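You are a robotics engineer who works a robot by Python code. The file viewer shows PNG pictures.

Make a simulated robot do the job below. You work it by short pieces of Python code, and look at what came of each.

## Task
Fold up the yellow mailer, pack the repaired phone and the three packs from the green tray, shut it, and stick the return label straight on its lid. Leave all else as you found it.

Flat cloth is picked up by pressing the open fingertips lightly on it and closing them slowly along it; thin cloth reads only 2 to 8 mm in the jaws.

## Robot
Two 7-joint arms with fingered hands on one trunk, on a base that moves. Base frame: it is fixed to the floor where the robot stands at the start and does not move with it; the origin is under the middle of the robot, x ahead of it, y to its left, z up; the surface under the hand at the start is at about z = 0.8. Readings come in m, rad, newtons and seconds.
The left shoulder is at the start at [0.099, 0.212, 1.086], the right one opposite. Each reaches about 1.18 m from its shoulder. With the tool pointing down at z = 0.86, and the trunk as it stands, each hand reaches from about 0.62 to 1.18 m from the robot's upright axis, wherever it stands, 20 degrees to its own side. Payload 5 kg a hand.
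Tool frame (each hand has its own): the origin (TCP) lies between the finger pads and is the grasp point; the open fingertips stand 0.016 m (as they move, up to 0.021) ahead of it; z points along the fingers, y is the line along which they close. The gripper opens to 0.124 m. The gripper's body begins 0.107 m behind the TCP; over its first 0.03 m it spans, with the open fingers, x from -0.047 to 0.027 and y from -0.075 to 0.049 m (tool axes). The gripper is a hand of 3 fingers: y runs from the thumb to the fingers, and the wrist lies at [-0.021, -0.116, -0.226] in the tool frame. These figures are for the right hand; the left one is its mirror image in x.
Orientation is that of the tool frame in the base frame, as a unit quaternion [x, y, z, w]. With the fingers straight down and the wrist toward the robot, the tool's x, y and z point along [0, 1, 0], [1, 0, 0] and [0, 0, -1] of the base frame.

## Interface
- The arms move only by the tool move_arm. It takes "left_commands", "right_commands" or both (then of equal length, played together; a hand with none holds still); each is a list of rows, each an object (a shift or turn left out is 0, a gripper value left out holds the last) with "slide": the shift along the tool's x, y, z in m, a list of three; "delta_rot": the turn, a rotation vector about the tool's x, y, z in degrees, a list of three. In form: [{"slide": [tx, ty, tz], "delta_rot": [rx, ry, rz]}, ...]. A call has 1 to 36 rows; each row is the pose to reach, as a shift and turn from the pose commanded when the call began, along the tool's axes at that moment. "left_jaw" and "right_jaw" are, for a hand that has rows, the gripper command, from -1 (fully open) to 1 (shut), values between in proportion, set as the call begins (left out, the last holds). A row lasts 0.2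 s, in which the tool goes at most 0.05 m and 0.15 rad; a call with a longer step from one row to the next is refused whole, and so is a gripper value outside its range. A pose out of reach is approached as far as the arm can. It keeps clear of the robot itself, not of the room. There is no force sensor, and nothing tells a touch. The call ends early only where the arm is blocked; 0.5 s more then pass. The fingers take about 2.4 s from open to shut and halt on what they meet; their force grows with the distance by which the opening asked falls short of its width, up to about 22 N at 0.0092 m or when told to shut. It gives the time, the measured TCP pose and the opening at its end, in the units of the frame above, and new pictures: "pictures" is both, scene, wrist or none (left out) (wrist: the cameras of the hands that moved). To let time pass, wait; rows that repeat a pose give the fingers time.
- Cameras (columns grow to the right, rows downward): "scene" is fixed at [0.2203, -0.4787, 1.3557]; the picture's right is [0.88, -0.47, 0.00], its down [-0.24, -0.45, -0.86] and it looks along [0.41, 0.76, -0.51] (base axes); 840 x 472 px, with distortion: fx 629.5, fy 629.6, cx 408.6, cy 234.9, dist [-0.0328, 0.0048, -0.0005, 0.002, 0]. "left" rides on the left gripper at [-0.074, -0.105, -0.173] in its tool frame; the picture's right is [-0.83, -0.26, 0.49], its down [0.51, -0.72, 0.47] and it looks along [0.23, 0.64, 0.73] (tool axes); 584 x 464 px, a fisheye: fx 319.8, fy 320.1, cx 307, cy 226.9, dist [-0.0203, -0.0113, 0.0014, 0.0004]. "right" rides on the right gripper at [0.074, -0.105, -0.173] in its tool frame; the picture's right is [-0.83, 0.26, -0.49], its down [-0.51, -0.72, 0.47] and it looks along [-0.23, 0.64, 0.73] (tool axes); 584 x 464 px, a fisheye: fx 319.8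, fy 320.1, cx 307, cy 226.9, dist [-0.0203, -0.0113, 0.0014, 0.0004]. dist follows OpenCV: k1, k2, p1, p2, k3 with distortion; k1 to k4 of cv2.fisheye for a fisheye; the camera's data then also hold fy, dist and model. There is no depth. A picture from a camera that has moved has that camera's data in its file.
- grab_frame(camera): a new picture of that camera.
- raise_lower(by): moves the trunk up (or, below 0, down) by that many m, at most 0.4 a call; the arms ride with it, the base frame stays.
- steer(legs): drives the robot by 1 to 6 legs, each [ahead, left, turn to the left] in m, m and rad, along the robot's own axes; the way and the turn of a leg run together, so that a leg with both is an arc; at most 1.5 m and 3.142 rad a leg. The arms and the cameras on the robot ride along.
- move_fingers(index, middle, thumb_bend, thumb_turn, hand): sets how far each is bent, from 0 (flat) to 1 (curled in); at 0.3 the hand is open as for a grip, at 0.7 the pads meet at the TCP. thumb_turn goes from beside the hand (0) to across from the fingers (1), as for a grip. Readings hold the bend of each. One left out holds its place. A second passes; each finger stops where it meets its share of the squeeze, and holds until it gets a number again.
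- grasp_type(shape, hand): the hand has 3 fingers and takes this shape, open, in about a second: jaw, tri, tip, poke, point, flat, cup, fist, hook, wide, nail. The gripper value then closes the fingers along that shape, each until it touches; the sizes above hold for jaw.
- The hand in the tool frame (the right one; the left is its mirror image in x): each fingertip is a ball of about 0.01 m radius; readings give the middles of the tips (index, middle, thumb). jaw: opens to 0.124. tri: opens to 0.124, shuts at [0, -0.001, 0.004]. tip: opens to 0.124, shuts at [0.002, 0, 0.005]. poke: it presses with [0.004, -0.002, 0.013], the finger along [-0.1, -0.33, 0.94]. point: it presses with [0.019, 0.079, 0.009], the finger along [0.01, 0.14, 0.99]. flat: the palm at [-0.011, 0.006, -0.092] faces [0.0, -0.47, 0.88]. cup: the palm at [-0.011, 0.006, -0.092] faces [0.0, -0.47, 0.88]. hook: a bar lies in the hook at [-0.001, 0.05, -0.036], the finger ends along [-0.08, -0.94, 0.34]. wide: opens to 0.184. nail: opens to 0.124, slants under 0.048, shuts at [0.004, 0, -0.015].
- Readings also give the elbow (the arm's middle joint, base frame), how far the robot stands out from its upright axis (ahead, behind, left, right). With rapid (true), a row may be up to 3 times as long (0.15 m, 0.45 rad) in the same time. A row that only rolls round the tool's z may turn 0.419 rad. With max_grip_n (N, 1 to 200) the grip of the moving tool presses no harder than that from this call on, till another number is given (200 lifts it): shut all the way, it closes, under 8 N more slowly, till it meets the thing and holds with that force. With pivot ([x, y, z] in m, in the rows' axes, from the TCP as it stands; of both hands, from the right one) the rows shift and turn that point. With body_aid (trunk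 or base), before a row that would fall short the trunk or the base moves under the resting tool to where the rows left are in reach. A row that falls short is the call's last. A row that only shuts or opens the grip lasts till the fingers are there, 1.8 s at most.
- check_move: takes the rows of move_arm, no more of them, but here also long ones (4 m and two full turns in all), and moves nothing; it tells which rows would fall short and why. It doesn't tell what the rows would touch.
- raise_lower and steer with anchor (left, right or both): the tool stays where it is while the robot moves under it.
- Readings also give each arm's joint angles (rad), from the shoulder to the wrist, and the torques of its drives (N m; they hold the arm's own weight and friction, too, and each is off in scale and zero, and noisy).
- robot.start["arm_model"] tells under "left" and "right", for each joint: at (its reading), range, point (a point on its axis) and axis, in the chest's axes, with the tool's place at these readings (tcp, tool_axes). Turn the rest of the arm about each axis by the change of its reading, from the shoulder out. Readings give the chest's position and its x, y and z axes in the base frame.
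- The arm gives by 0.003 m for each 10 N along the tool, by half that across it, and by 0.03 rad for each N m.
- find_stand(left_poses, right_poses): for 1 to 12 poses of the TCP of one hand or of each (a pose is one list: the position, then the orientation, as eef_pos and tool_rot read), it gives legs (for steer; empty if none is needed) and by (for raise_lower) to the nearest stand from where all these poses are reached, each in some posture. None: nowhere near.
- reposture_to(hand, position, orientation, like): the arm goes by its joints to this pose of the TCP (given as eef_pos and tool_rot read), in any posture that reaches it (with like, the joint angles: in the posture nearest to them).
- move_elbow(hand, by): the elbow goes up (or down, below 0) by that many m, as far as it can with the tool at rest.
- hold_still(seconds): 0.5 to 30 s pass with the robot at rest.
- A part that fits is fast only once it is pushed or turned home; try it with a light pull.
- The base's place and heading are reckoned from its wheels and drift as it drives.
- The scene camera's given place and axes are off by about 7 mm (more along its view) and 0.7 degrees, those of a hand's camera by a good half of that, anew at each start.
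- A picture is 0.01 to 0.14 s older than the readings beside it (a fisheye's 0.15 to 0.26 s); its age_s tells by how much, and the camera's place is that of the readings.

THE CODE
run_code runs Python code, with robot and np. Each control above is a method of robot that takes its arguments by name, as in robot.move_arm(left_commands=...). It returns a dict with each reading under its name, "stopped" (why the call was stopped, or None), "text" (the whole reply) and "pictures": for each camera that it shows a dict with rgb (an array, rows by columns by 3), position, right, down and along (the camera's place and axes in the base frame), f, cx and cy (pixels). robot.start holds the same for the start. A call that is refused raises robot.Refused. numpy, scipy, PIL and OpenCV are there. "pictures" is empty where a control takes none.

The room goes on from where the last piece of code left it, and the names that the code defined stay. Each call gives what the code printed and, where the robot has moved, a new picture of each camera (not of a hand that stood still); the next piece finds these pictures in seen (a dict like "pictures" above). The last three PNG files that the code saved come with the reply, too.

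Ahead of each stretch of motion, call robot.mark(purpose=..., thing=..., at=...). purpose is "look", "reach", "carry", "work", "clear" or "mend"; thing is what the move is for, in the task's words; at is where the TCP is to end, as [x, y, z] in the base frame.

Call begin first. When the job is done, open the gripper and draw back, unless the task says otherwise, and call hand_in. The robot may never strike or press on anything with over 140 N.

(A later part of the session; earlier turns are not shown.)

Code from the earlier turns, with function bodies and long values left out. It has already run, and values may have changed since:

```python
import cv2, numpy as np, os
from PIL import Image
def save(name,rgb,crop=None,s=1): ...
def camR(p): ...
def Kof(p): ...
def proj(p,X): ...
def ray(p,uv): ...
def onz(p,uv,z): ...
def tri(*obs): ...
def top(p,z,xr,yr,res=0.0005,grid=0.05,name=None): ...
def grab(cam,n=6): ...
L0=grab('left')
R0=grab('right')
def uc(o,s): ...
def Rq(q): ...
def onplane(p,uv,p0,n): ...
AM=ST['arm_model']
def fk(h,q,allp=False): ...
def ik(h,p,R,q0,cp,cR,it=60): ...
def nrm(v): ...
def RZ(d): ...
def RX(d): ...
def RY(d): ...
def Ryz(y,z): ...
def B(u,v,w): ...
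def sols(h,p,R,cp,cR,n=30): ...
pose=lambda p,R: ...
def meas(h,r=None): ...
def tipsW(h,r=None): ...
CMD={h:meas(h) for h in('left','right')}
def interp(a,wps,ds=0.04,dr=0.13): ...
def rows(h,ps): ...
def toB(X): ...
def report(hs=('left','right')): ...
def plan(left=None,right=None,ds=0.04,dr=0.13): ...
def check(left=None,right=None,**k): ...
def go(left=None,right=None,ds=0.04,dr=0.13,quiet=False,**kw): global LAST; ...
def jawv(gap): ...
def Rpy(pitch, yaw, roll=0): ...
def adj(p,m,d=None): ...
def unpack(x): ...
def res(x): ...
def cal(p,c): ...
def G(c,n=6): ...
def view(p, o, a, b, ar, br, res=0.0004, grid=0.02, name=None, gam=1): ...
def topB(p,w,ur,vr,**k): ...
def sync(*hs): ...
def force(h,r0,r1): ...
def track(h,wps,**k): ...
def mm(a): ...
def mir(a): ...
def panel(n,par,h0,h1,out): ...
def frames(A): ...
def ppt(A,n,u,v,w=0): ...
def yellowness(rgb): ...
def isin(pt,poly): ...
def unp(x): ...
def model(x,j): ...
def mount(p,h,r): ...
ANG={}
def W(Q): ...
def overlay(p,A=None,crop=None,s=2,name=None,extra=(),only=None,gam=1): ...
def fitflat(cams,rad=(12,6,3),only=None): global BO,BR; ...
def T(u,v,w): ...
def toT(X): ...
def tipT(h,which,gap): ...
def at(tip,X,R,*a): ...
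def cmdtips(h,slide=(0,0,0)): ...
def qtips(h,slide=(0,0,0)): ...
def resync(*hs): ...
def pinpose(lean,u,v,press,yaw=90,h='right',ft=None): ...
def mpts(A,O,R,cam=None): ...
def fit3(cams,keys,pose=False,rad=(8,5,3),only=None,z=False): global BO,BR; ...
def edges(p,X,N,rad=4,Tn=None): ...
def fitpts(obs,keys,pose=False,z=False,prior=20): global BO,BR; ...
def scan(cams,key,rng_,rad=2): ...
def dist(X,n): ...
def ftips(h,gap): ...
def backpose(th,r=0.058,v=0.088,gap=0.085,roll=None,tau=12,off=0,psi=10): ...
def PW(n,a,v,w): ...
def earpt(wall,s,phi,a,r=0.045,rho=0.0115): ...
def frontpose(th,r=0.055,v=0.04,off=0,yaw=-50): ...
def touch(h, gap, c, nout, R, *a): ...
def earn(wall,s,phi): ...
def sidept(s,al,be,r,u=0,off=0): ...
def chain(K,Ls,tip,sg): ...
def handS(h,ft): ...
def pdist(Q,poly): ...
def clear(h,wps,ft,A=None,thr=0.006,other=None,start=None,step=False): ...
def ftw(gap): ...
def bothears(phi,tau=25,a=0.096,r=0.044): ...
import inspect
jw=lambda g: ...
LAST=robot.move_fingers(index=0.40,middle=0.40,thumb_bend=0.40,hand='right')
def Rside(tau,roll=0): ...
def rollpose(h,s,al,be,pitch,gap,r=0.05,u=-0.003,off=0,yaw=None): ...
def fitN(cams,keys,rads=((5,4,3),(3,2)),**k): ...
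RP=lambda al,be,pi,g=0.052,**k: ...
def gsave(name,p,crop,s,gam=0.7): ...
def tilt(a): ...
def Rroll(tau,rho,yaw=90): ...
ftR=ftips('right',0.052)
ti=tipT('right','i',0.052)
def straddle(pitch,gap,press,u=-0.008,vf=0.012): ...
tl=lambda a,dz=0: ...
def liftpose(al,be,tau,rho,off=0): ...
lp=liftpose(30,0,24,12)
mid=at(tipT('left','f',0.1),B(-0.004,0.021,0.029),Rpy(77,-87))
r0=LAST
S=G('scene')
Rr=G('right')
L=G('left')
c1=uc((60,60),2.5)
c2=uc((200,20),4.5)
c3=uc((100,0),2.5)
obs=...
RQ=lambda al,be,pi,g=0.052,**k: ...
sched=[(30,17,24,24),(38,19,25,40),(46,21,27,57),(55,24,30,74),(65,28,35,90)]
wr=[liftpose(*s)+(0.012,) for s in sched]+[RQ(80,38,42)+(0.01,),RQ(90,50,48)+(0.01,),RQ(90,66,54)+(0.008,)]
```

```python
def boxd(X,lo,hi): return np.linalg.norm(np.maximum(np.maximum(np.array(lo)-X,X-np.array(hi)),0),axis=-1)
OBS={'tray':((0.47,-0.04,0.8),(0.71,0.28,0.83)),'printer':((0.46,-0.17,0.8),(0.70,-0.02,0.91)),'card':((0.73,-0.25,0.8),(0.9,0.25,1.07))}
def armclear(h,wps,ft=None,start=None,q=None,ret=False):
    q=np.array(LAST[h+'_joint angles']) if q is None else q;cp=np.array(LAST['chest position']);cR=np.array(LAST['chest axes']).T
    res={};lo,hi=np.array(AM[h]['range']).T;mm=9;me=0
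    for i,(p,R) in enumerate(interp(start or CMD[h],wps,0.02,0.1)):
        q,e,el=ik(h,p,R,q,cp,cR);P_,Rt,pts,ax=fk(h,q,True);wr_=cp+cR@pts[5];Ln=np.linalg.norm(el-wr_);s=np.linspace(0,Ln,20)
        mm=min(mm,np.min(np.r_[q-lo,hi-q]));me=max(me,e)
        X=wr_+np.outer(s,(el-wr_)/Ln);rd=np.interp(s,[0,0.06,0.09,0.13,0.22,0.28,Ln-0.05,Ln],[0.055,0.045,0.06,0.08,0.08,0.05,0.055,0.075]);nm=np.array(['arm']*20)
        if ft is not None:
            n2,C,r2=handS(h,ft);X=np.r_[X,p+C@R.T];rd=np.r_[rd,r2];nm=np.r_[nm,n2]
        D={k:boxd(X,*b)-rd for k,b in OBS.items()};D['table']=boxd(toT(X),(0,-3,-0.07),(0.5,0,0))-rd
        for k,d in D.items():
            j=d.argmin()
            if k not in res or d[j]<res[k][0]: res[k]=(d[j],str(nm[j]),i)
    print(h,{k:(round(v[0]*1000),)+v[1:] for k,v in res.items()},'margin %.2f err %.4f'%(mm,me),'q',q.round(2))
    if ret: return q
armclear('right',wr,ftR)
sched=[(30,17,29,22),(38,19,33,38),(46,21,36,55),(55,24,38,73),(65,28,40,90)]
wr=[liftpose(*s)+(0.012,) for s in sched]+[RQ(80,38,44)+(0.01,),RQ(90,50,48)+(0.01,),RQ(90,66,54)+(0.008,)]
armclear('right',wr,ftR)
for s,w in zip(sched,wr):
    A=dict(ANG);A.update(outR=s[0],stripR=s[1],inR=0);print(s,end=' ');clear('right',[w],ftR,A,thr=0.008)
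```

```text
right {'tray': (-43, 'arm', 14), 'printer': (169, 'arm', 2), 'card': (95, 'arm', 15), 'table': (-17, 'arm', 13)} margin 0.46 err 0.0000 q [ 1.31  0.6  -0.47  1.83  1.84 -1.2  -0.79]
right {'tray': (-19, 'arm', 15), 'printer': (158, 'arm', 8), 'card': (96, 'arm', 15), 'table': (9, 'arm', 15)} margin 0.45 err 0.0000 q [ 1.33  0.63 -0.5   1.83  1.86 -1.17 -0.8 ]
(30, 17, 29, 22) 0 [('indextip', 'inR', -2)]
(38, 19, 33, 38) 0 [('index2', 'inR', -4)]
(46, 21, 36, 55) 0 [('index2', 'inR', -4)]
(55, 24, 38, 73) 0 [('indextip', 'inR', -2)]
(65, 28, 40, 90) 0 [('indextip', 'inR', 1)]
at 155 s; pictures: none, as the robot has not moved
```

```python
q=np.array(LAST['right_joint angles']);cp=np.array(LAST['chest position']);cR=np.array(LAST['chest axes']).T
P_,Rt,pts,ax=fk('right',q,True);wr_=cp+cR@pts[5];el=np.array(LAST['right_elbow']);Ln=np.linalg.norm(el-wr_);print(Ln,wr_,el)
im=cv2.resize(S['rgb'][150:472,0:420],None,fx=3,fy=3,interpolation=cv2.INTER_CUBIC)
for s in [0,0.06,0.09,0.13,0.18,0.22,0.28,Ln]:
    X=wr_+s*(el-wr_)/Ln;rd=np.interp(s,[0,0.06,0.09,0.13,0.22,0.28,Ln-0.05,Ln],[0.055,0.045,0.06,0.08,0.08,0.05,0.055,0.075])
    uv=(proj(S,X)[0]-[0,150])*3;z=(X-S['position'])@S['along'];cv2.circle(im,tuple(uv.round().astype(int).tolist()),int(rd/z*629.5*3),(255,0,0),1,cv2.LINE_AA)
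Image.fromarray(im).save('a.png')
gsave('s.png',S,(310,230,620,472),4,1)
for nm in ['S0','R0','L0','S1']:
    p=globals()[nm];print(nm,p['position'],p['rgb'].shape,[k for k in p])
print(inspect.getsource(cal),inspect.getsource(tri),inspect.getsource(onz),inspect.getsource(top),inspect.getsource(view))
Image.fromarray(np.hstack([cv2.resize(R0['rgb'],None,fx=1.5,fy=1.5),cv2.resize(L0['rgb'],None,fx=1.5,fy=1.5)])).save('b.png')
```

```text
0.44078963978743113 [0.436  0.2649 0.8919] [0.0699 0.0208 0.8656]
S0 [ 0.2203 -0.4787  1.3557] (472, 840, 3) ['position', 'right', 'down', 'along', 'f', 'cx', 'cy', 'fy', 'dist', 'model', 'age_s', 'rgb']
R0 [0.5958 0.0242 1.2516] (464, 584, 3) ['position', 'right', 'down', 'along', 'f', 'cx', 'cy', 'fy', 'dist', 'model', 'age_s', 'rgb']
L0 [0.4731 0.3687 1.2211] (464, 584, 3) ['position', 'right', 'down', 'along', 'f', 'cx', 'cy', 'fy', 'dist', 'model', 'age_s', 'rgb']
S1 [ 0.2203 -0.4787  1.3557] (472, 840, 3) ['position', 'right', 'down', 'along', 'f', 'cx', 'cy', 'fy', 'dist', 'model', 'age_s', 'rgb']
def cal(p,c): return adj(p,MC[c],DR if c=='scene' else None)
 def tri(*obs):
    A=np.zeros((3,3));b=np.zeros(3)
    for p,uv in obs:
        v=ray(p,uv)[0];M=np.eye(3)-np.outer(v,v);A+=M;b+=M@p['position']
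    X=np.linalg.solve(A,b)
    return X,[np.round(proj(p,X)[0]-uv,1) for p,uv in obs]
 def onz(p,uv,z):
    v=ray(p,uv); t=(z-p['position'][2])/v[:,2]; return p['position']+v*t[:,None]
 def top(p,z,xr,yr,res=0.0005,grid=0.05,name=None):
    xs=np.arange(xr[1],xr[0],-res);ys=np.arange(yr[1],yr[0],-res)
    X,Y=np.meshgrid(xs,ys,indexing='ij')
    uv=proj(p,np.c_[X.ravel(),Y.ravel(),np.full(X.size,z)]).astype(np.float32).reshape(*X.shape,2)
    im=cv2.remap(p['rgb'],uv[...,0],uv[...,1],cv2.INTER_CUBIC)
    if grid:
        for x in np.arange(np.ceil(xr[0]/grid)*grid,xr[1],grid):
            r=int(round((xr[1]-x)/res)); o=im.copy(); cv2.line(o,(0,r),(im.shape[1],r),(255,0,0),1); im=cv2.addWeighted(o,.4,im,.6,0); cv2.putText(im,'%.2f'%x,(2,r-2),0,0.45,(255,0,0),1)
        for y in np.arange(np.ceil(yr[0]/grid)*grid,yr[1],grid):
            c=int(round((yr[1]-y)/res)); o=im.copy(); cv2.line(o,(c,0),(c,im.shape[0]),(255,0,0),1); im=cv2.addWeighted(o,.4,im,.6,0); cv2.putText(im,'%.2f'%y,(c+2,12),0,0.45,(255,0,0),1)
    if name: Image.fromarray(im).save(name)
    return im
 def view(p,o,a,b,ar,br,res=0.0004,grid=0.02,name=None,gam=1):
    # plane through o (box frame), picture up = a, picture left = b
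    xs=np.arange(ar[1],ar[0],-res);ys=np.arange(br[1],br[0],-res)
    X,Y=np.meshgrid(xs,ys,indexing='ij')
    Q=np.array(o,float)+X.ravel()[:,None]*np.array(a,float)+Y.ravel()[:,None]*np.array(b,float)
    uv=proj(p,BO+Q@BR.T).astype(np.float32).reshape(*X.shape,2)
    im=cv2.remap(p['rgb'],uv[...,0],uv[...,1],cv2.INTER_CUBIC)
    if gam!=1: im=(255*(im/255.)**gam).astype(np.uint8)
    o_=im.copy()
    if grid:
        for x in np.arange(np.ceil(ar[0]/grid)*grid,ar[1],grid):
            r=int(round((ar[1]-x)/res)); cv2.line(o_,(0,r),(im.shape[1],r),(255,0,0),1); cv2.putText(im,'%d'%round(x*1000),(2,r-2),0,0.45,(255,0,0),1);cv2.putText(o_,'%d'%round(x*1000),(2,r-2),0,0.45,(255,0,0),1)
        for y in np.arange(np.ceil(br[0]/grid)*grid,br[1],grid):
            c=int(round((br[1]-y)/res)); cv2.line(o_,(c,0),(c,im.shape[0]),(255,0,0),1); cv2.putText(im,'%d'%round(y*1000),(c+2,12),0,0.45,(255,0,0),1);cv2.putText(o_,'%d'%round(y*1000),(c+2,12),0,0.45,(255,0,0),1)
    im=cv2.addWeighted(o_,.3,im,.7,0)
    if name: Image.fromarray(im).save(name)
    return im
at 155 s; pictures: a.png, s.png, b.png
```

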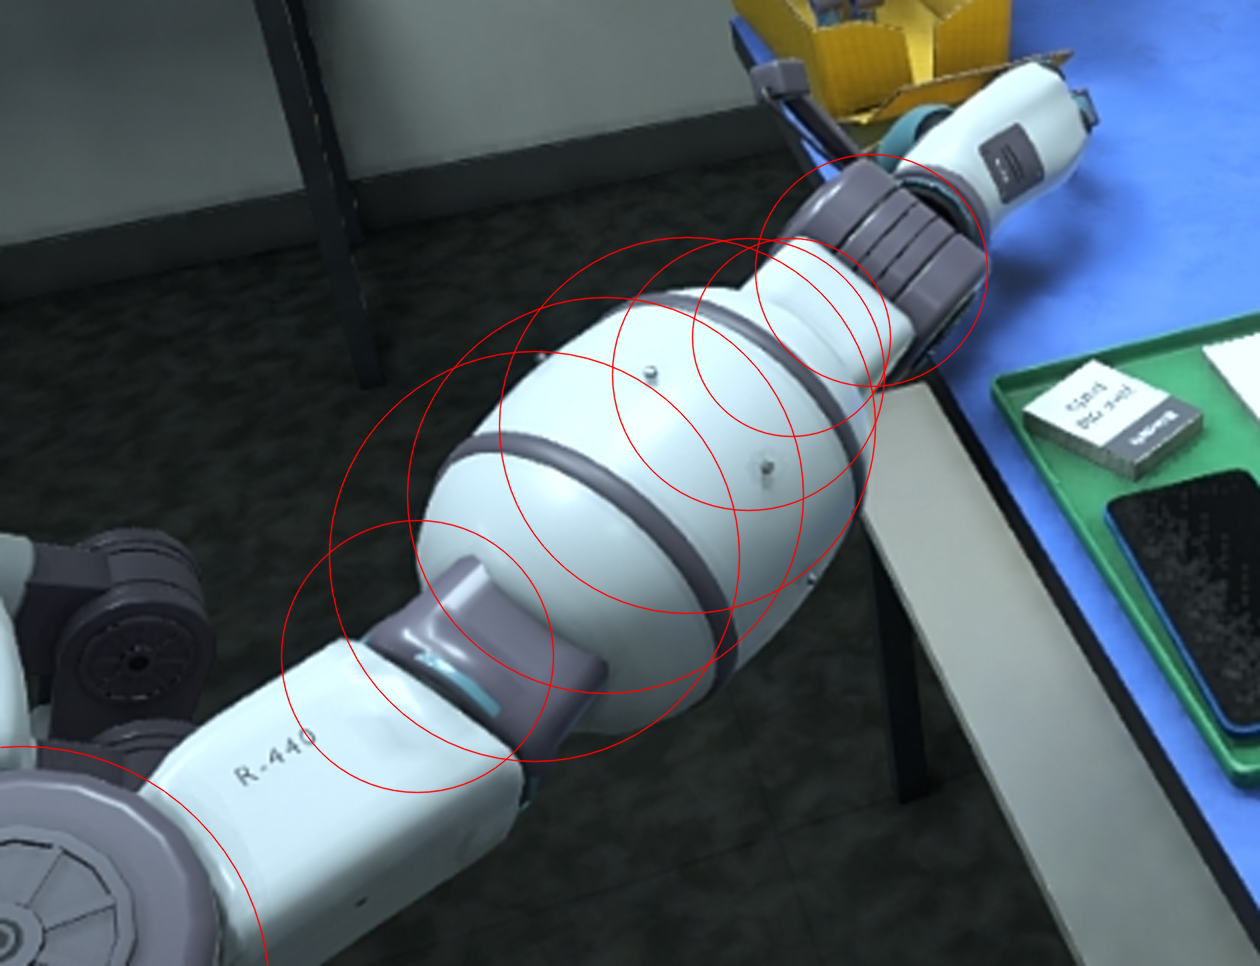

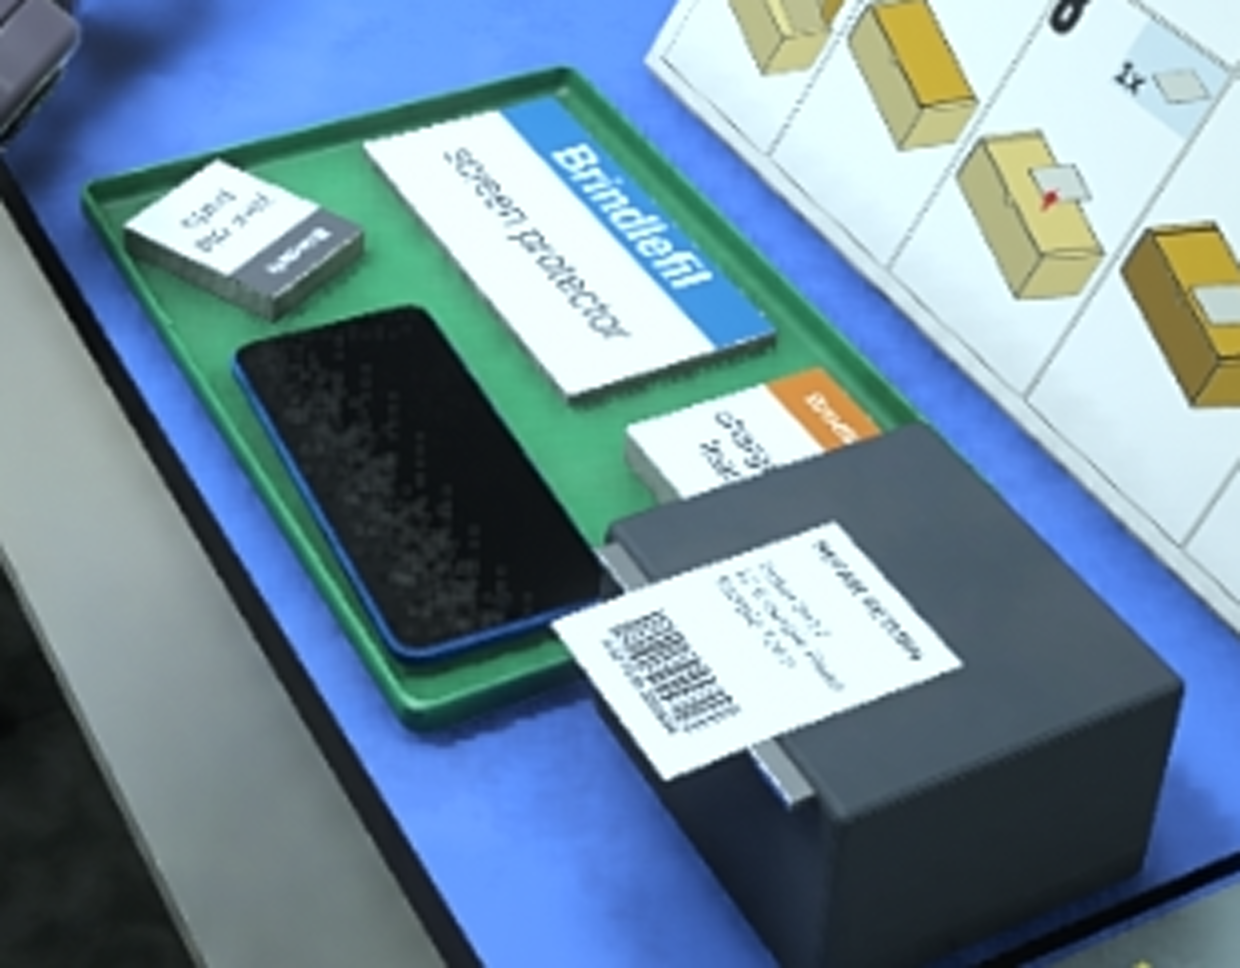

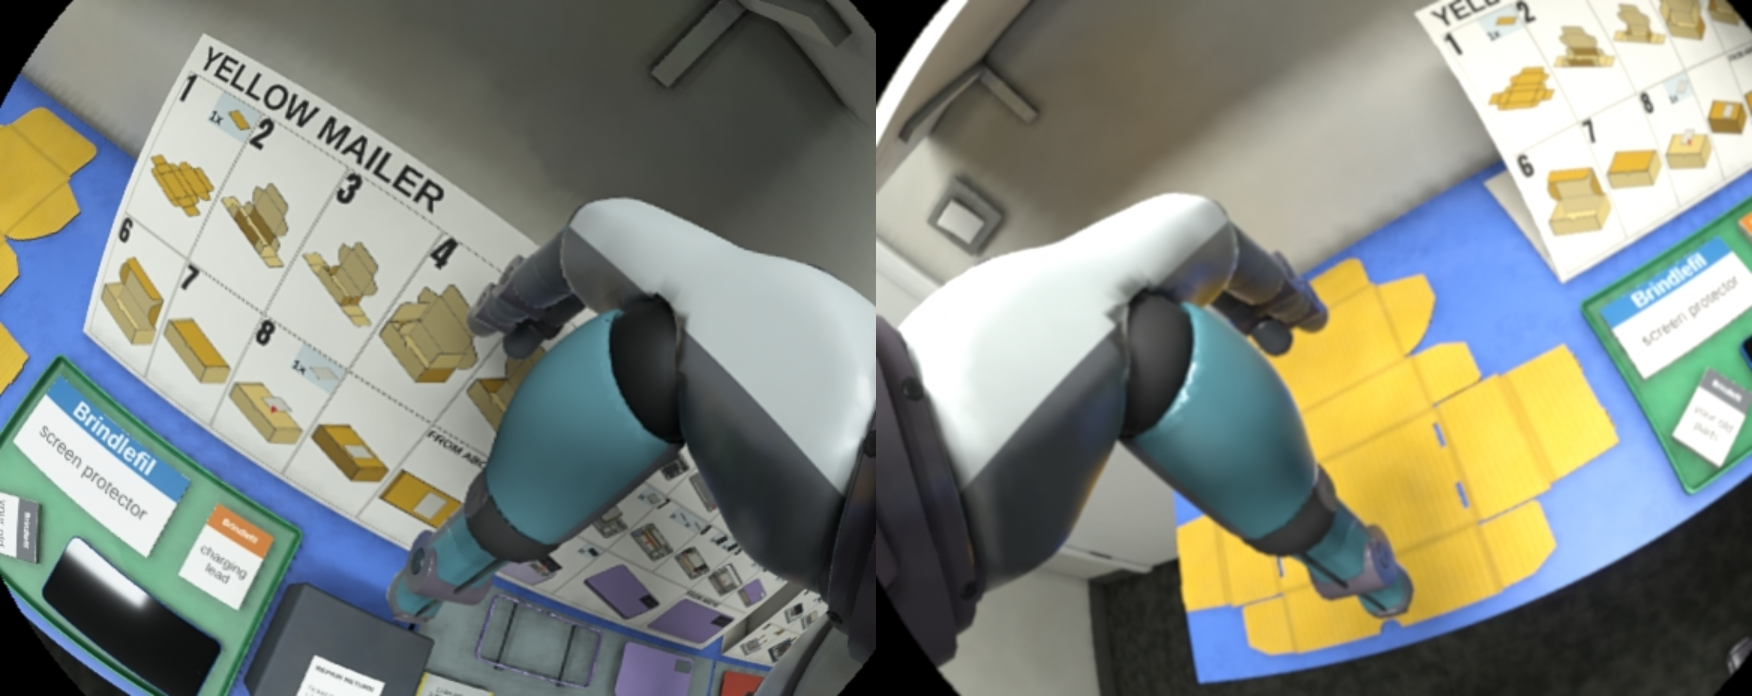

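```python
c4=uc((310,230),4);Ra_=cal(R0,'right');La_=cal(L0,'left');cb=uc((0,0),1.5);cbl=uc((876,0),1.5)
cbl=lambda u,v:cb(u-876,v)
print('tray FL',tri((S,c4(84,190)),(La_,cbl(1689,493))))
print('tray BL',tri((S,c4(568,64)),(La_,cbl(1581,306)),(Ra_,cb(62,355))))
print('old parts',tri((S,c4(124,230)),(La_,cbl(1718,466))),tri((S,c4(219,160)),(La_,cbl(1672,433))))
OBS['tray']=((0.48,-0.04,0.8),(0.71,0.27,0.817));OBS['pack']=((0.495,0.165,0.8),(0.58,0.25,0.825))
for sched in ([(30,17,29,22),(38,19,33,38),(46,21,36,55),(55,24,38,73),(65,28,40,90)],[(30,17,28,16),(40,19,34,26),(50,22,39,42),(60,26,42,62),(70,31,44,82)],[(30,17,30,16),(40,19,37,24),(50,22,42,38),(60,26,45,56),(70,31,46,76)]):
    wr=[liftpose(*s)+(0.012,) for s in sched]+[RQ(80,38,46)+(0.01,),RQ(90,50,49)+(0.01,),RQ(90,66,54)+(0.008,)]
    armclear('right',wr,ftR)
    for s,w in zip(sched,wr):
        A=dict(ANG);A.update(outR=s[0],stripR=s[1],inR=0);print(s,end=' ');clear('right',[w],ftR,A,thr=0.008)
```

```text
tray FL (array([0.492 , 0.2658, 0.8086]), [array([-0.8,  0.2]), array([-0.2, -1. ])])
tray BL (array([0.7011, 0.2535, 0.8098]), [array([-1.1,  0.9]), array([-0.8, -1.8]), array([-0.2,  0.3])])
old parts (array([0.4947, 0.2319, 0.8106]), [array([-0.4,  0.1]), array([-0.1, -0.5])]) (array([0.5438, 0.2534, 0.8134]), [array([-0.5,  0.2]), array([-0.2, -0.7])])
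right {'tray': (-3, 'arm', 15), 'printer': (158, 'arm', 8), 'card': (96, 'arm', 15), 'pack': (-3, 'arm', 15), 'table': (9, 'arm', 15)} margin 0.45 err 0.0001 q [ 1.33  0.63 -0.5   1.83  1.86 -1.17 -0.8 ]
(30, 17, 29, 22) 0 [('indextip', 'inR', -2)]
(38, 19, 33, 38) 0 [('index2', 'inR', -4)]
(46, 21, 36, 55) 0 [('index2', 'inR', -4)]
(55, 24, 38, 73) 0 [('indextip', 'inR', -2)]
(65, 28, 40, 90) 0 [('indextip', 'inR', 1)]
right {'tray': (20, 'arm', 18), 'printer': (162, 'arm', 9), 'card': (114, 'arm', 18), 'pack': (21, 'arm', 17), 'table': (30, 'thumbtip', 0)} margin 0.43 err 0.0001 q [ 1.35  0.66 -0.54  1.83  1.89 -1.14 -0.81]
(30, 17, 28, 16) 0 [('indextip', 'inR', -1)]
(40, 19, 34, 26) 0 [('indextip', 'inR', -2)]
(50, 22, 39, 42) 0 [('indextip', 'inR', -3)]
(60, 26, 42, 62) 0 [('indextip', 'inR', -2)]
(70, 31, 44, 82) 0 [('indextip', 'inR', 0)]
right {'tray': (22, 'arm', 17), 'printer': (160, 'arm', 10), 'card': (114, 'arm', 17), 'pack': (23, 'arm', 17), 'table': (30, 'thumbtip', 0)} margin 0.41 err 0.0001 q [ 1.36  0.67 -0.56  1.83  1.91 -1.12 -0.82]
(30, 17, 30, 16) 0 [('indextip', 'inR', -1)]
(40, 19, 37, 24) 0 [('indextip', 'inR', -2)]
(50, 22, 42, 38) 0 [('indextip', 'inR', -3)]
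(60, 26, 45, 56) 0 [('indextip', 'inR', -2)]
(70, 31, 46, 76) 0 [('indextip', 'inR', 0)]
at 155 s; pictures: none, as the robot has not moved
```

```python
robot.mark(purpose='work',thing='mailer: right side wall',at=RQ(90,178,88,0.012)[0].tolist())
r0=LAST
go(right=wr,left=[(CMD['left'][0]-[0,0.002,0.0025],CMD['left'][1])])
print(force('left',r0,LAST),force('right',r0,LAST))
S=G('scene');Rr=G('right');L=G('left');cams=[S,Rr,L]
ANG.update(outR=90,stripR=55,inR=11,earFR=89,earBR=89)
overlay(Rr,s=2,name='r.png',gam=0.7);overlay(L,crop=(150,20,480,350),s=3,name='l.png',gam=0.7);overlay(S,crop=(200,20,420,250),s=4.5,name='s.png',gam=0.7)
```

```text
t 159.8 stopped: None
left tcp [0.5674 0.7796 0.8032] B [-0.0091  0.0692  0.0007] err mm [0.8 0.8 5.9] rot err deg [-1.35 -0.52 -0.14] gap 0.1009 bend [0.38, 0.38, 0.37, 0.99]
   tipsB [[-0.0154, 0.0106, 0.0101], [0.0086, 0.011, 0.0111], [-0.0113, 0.1272, -0.0187]] q [1.297, 0.703, -0.492, 1.84, 1.634, -1.408, -0.777] tau [17.27, 12.31, 17.84, 3.72, -0.26, -0.58, 0.07] elbow [0.2292, 1.1563, 0.8097]
right tcp [0.571  0.6148 0.8926] B [-0.0098 -0.0957  0.0901] err mm [-0.6 -0.4  2.6] rot err deg [-0.   -0.05  0.09] gap 0.0537 bend [0.51, 0.53, 0.52, 1.0]
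   tipsB [[-0.016, -0.0601, 0.1075], [0.0067, -0.0655, 0.1071], [-0.0125, -0.1235, 0.0656]] q [1.36, 0.668, -0.557, 1.838, 1.904, -1.124, -0.819] tau [33.32, 13.74, 11.92, 6.83, 1.28, 0.75, -0.11] elbow [0.2585, 0.1528, 0.8196]
[-0.4  2.3 -1.2] [-0.5 13.   3.2]
at 160 s; pictures: scene, right, left, r.png, l.png, s.png
```

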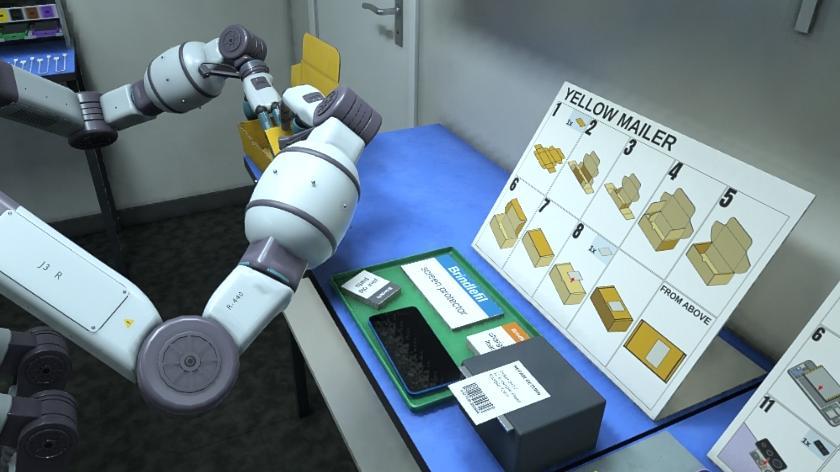

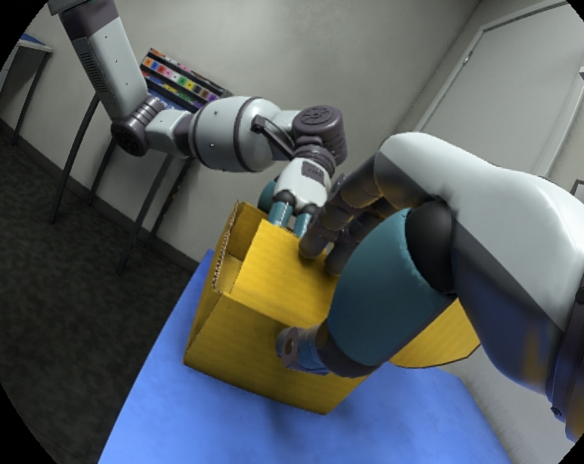

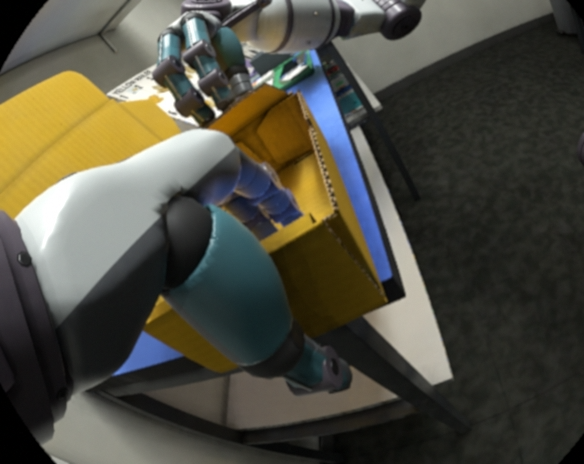

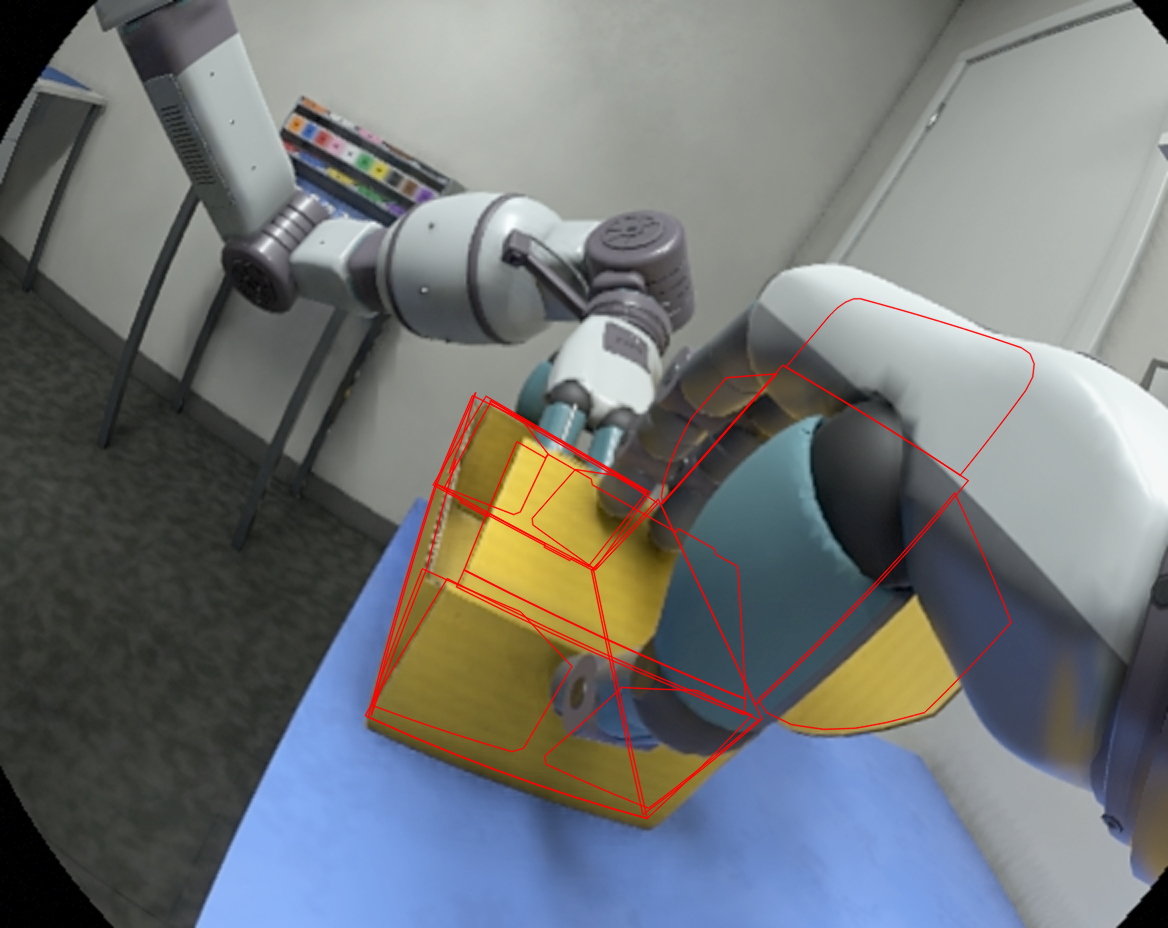

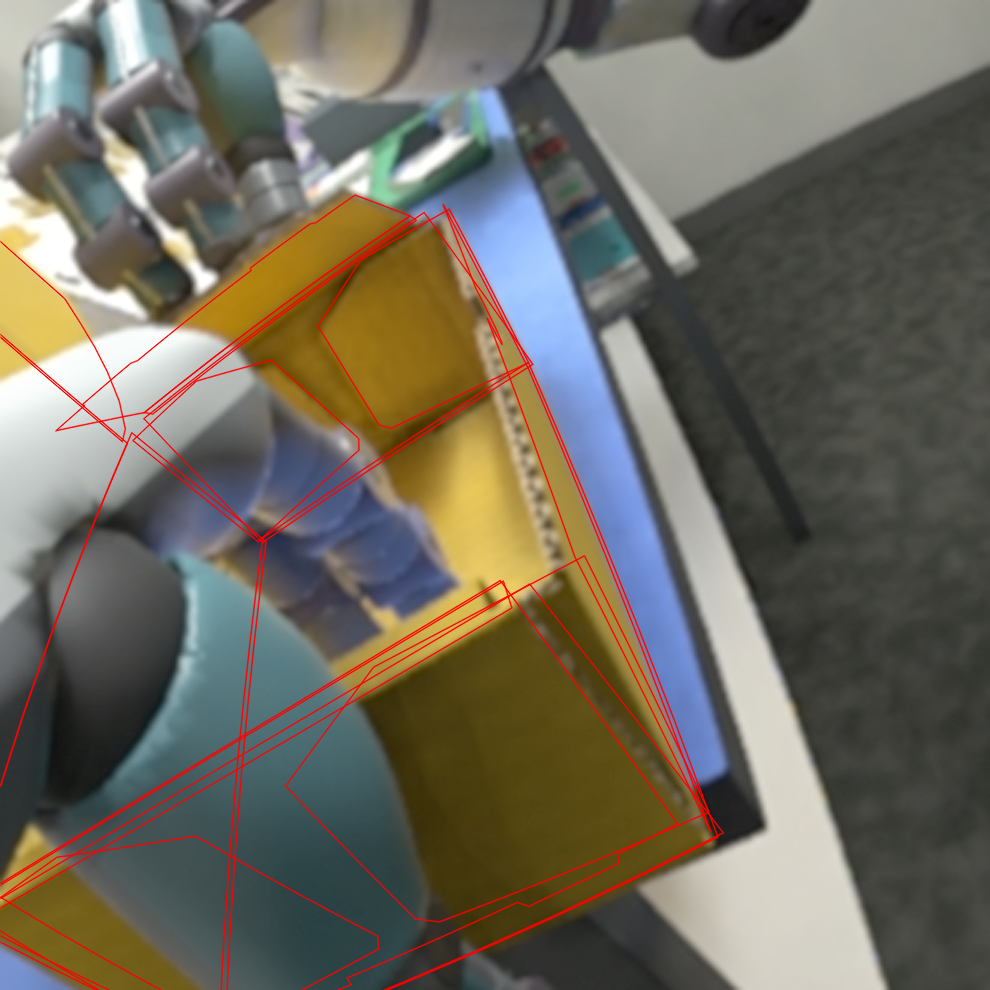

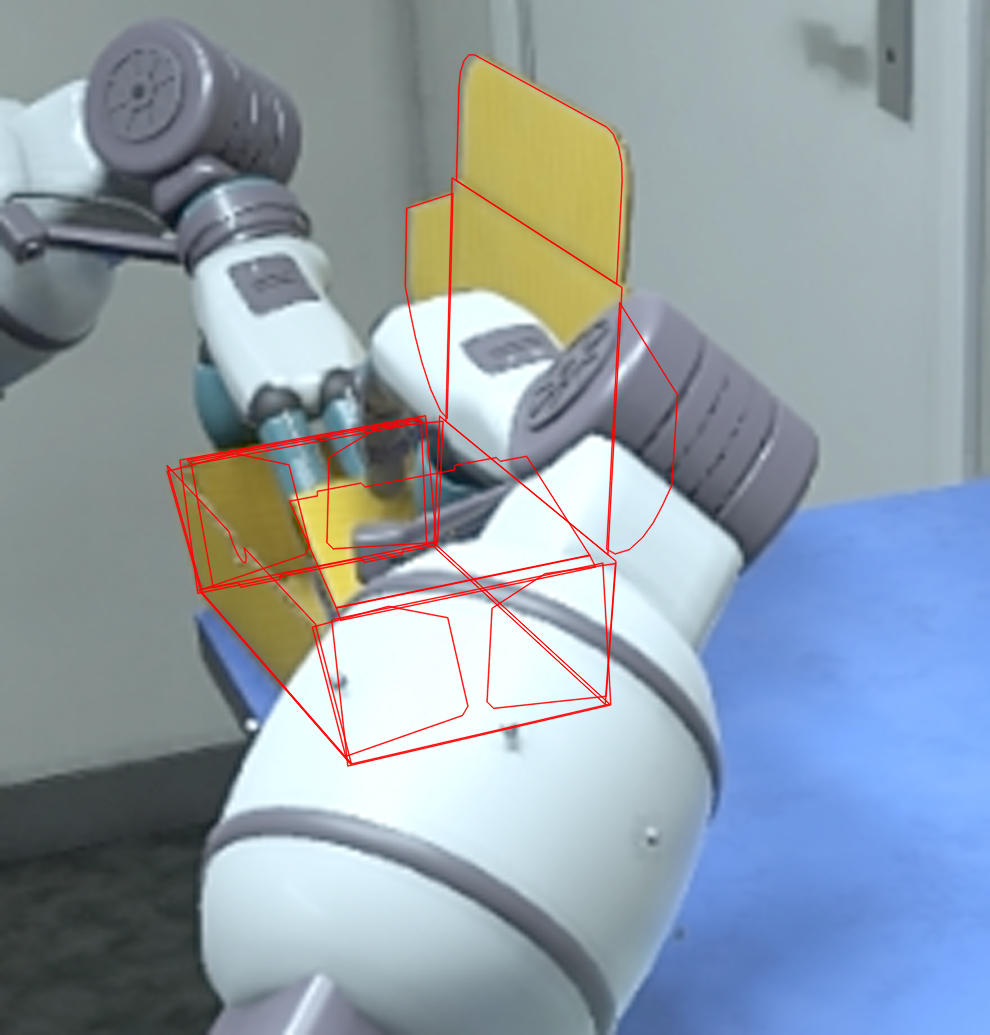

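```python
r0=LAST
go(right=[RQ(90,80,61)+(0.008,),RQ(90,95,67)+(0.008,),RQ(90,110,73)+(0.008,),RQ(90,124,79)+(0.007,)])
Rr=G('right');ANG.update(stripR=85,inR=39);overlay(Rr,s=2,name='r0.png',gam=0.7)
print(force('right',r0,LAST))
if np.linalg.norm(meas('right')[0]-CMD['right'][0])<0.005:
    go(right=[RQ(90,135,82,0.044),RQ(90,146,85,0.037),RQ(90,156,87,0.031)],right_jaw=jw(0.033))
    go(right=[RQ(90,165,88,0.024),RQ(90,172,88,0.018)]+[RQ(90,178,88,0.011,r=0.049)]*4,right_jaw=1)
print(force('left',r0,LAST),force('right',r0,LAST))
S=G('scene');Rr=G('right');L=G('left');cams=[S,Rr,L]
ANG.update(outR=90,stripR=90,inR=90)
overlay(Rr,s=2,name='r.png',gam=0.7);gsave('l.png',L,(200,70,370,240),6)
```

```text
t 161.9 stopped: None
right tcp [0.5705 0.6199 0.8567] B [-0.0101 -0.0906  0.0542] err mm [-0.6 -0.3  3.5] rot err deg [ 0.13 -0.11  0.09] gap 0.0557 bend [0.53, 0.52, 0.51, 1.0]
   tipsB [[-0.0162, -0.0537, 0.056], [0.0069, -0.0539, 0.0569], [-0.0128, -0.1277, 0.0441]] q [1.58, 0.663, -0.794, 1.852, 1.634, -1.304, -0.578] tau [36.35, 10.86, 13.77, 4.48, 1.06, 0.57, -0.13] elbow [0.3083, 0.1636, 0.8763]
[1.7 0.2 2.2]
t 163.1 stopped: None
right tcp [0.5703 0.6144 0.8361] B [-0.0105 -0.0961  0.0336] err mm [-1.7 -0.   1.6] rot err deg [ 0.33  0.07 -0.34] gap 0.0429 bend [0.57, 0.55, 0.58, 1.0]
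   tipsB [[-0.0168, -0.065, 0.0313], [0.0078, -0.0635, 0.0322], [-0.0123, -0.1229, 0.0291]] q [1.627, 0.649, -0.864, 1.845, 1.555, -1.377, -0.525] tau [37.7, 10.21, 14.32, 3.49, 0.66, 0.44, -0.26] elbow [0.3237, 0.1706, 0.8914]
t 164.9 stopped: None
right tcp [0.573  0.6067 0.8278] B [-0.008  -0.1038  0.0253] err mm [ 0.1 -0.3  1.4] rot err deg [ 0.06 -0.07 -0.23] gap 0.0275 bend [0.64, 0.62, 0.62, 1.0]
   tipsB [[-0.0156, -0.0824, 0.0217], [0.0089, -0.0823, 0.0222], [-0.0098, -0.122, 0.0227]] q [1.623, 0.656, -0.869, 1.838, 1.546, -1.384, -0.536] tau [38.76, 9.14, 14.6, 4.71, 0.91, 0.89, -0.22] elbow [0.3215, 0.1659, 0.8923]
[-0.8 -0.6 -1.1] [2.9 1.3 4.7]
at 166 s; pictures: scene, right, r0.png, r.png, l.png
```

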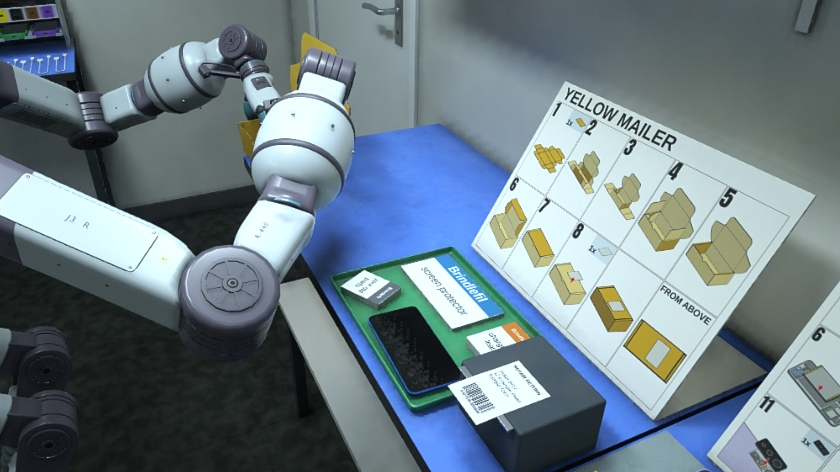

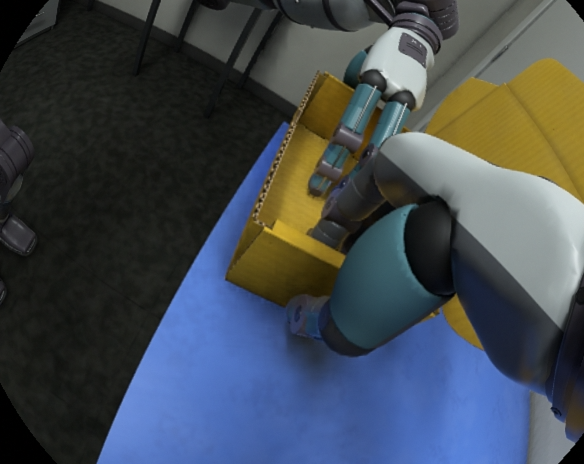

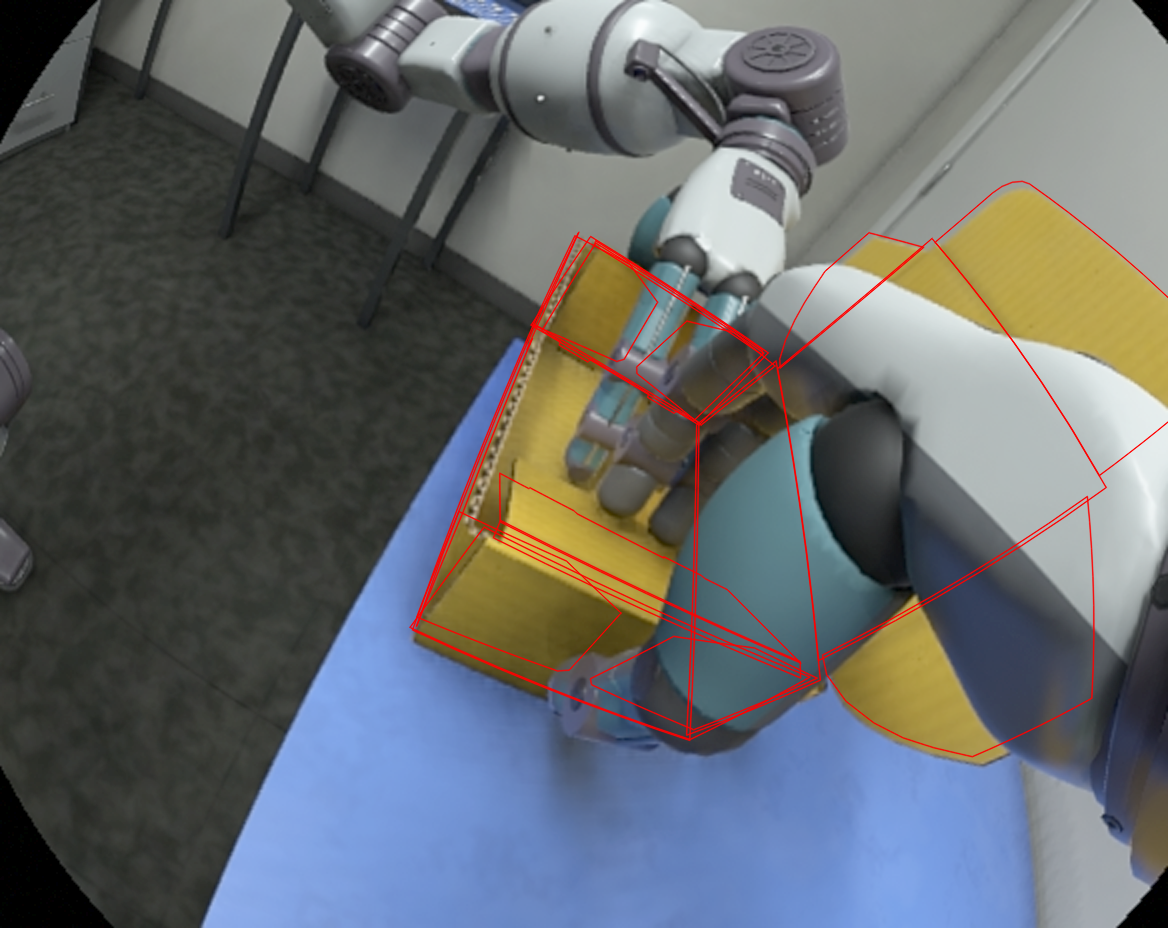

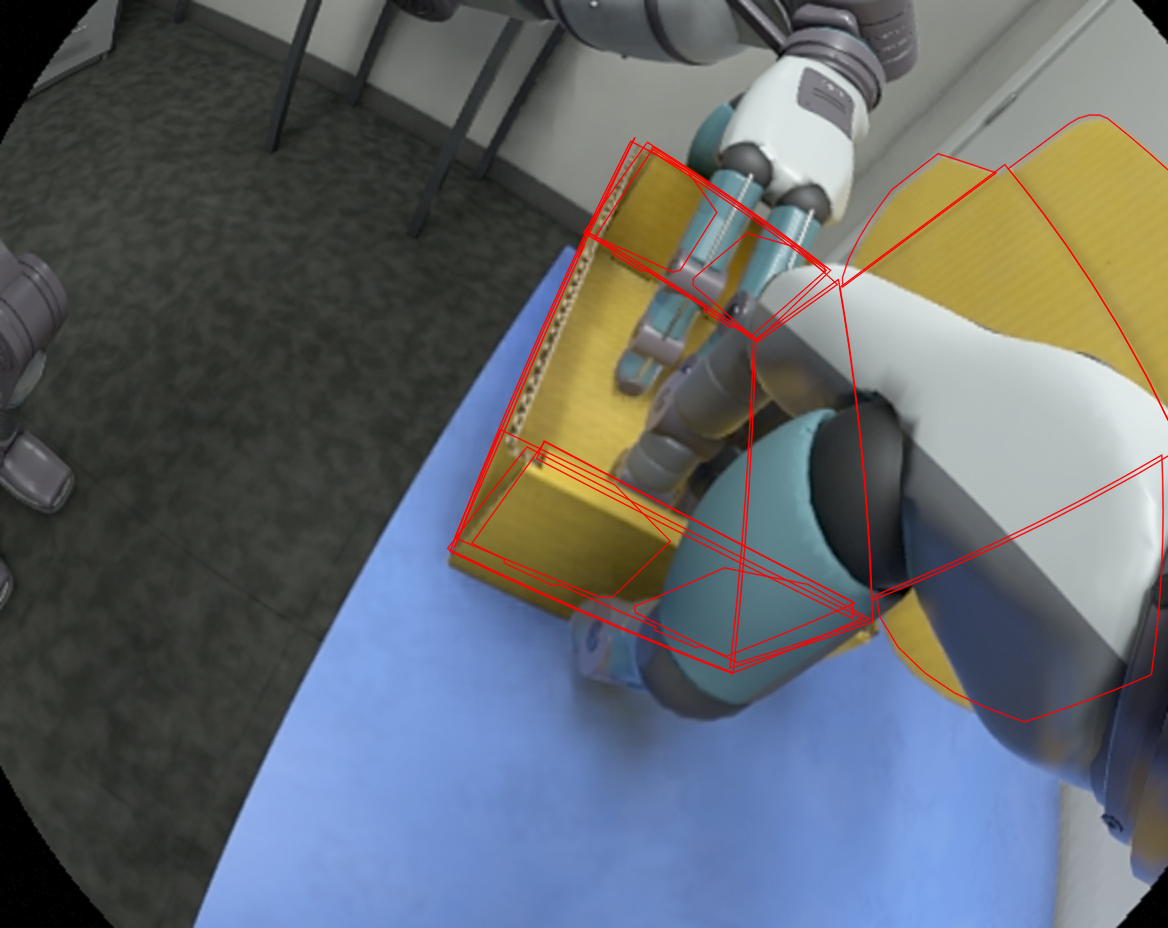

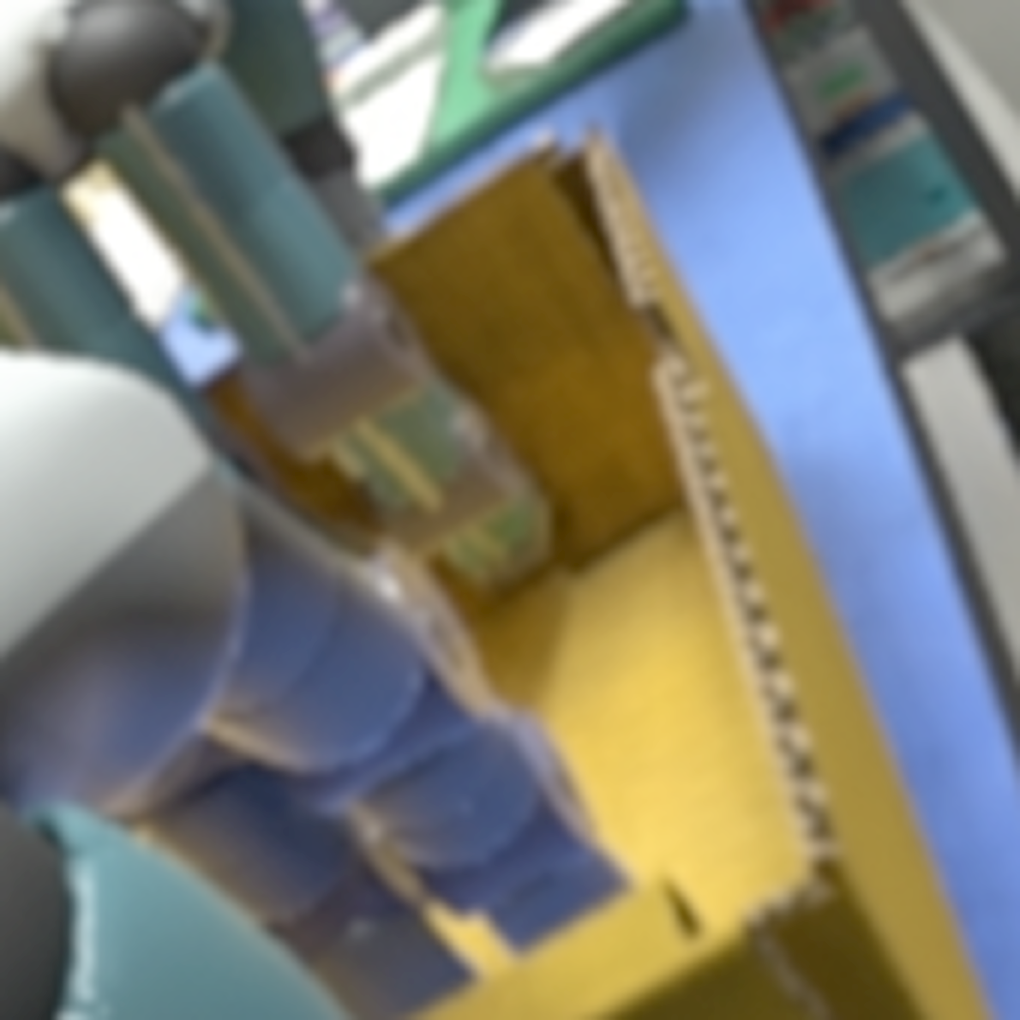

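```python
gsave('s.png',S,(330,250,550,410),6,1)
gsave('r.png',Ra_,(0,230,220,464),5,1);gsave('l.png',La_,(460,130,584,340),6,1)
```

```text
at 166 s; pictures: s.png, r.png, l.png
```

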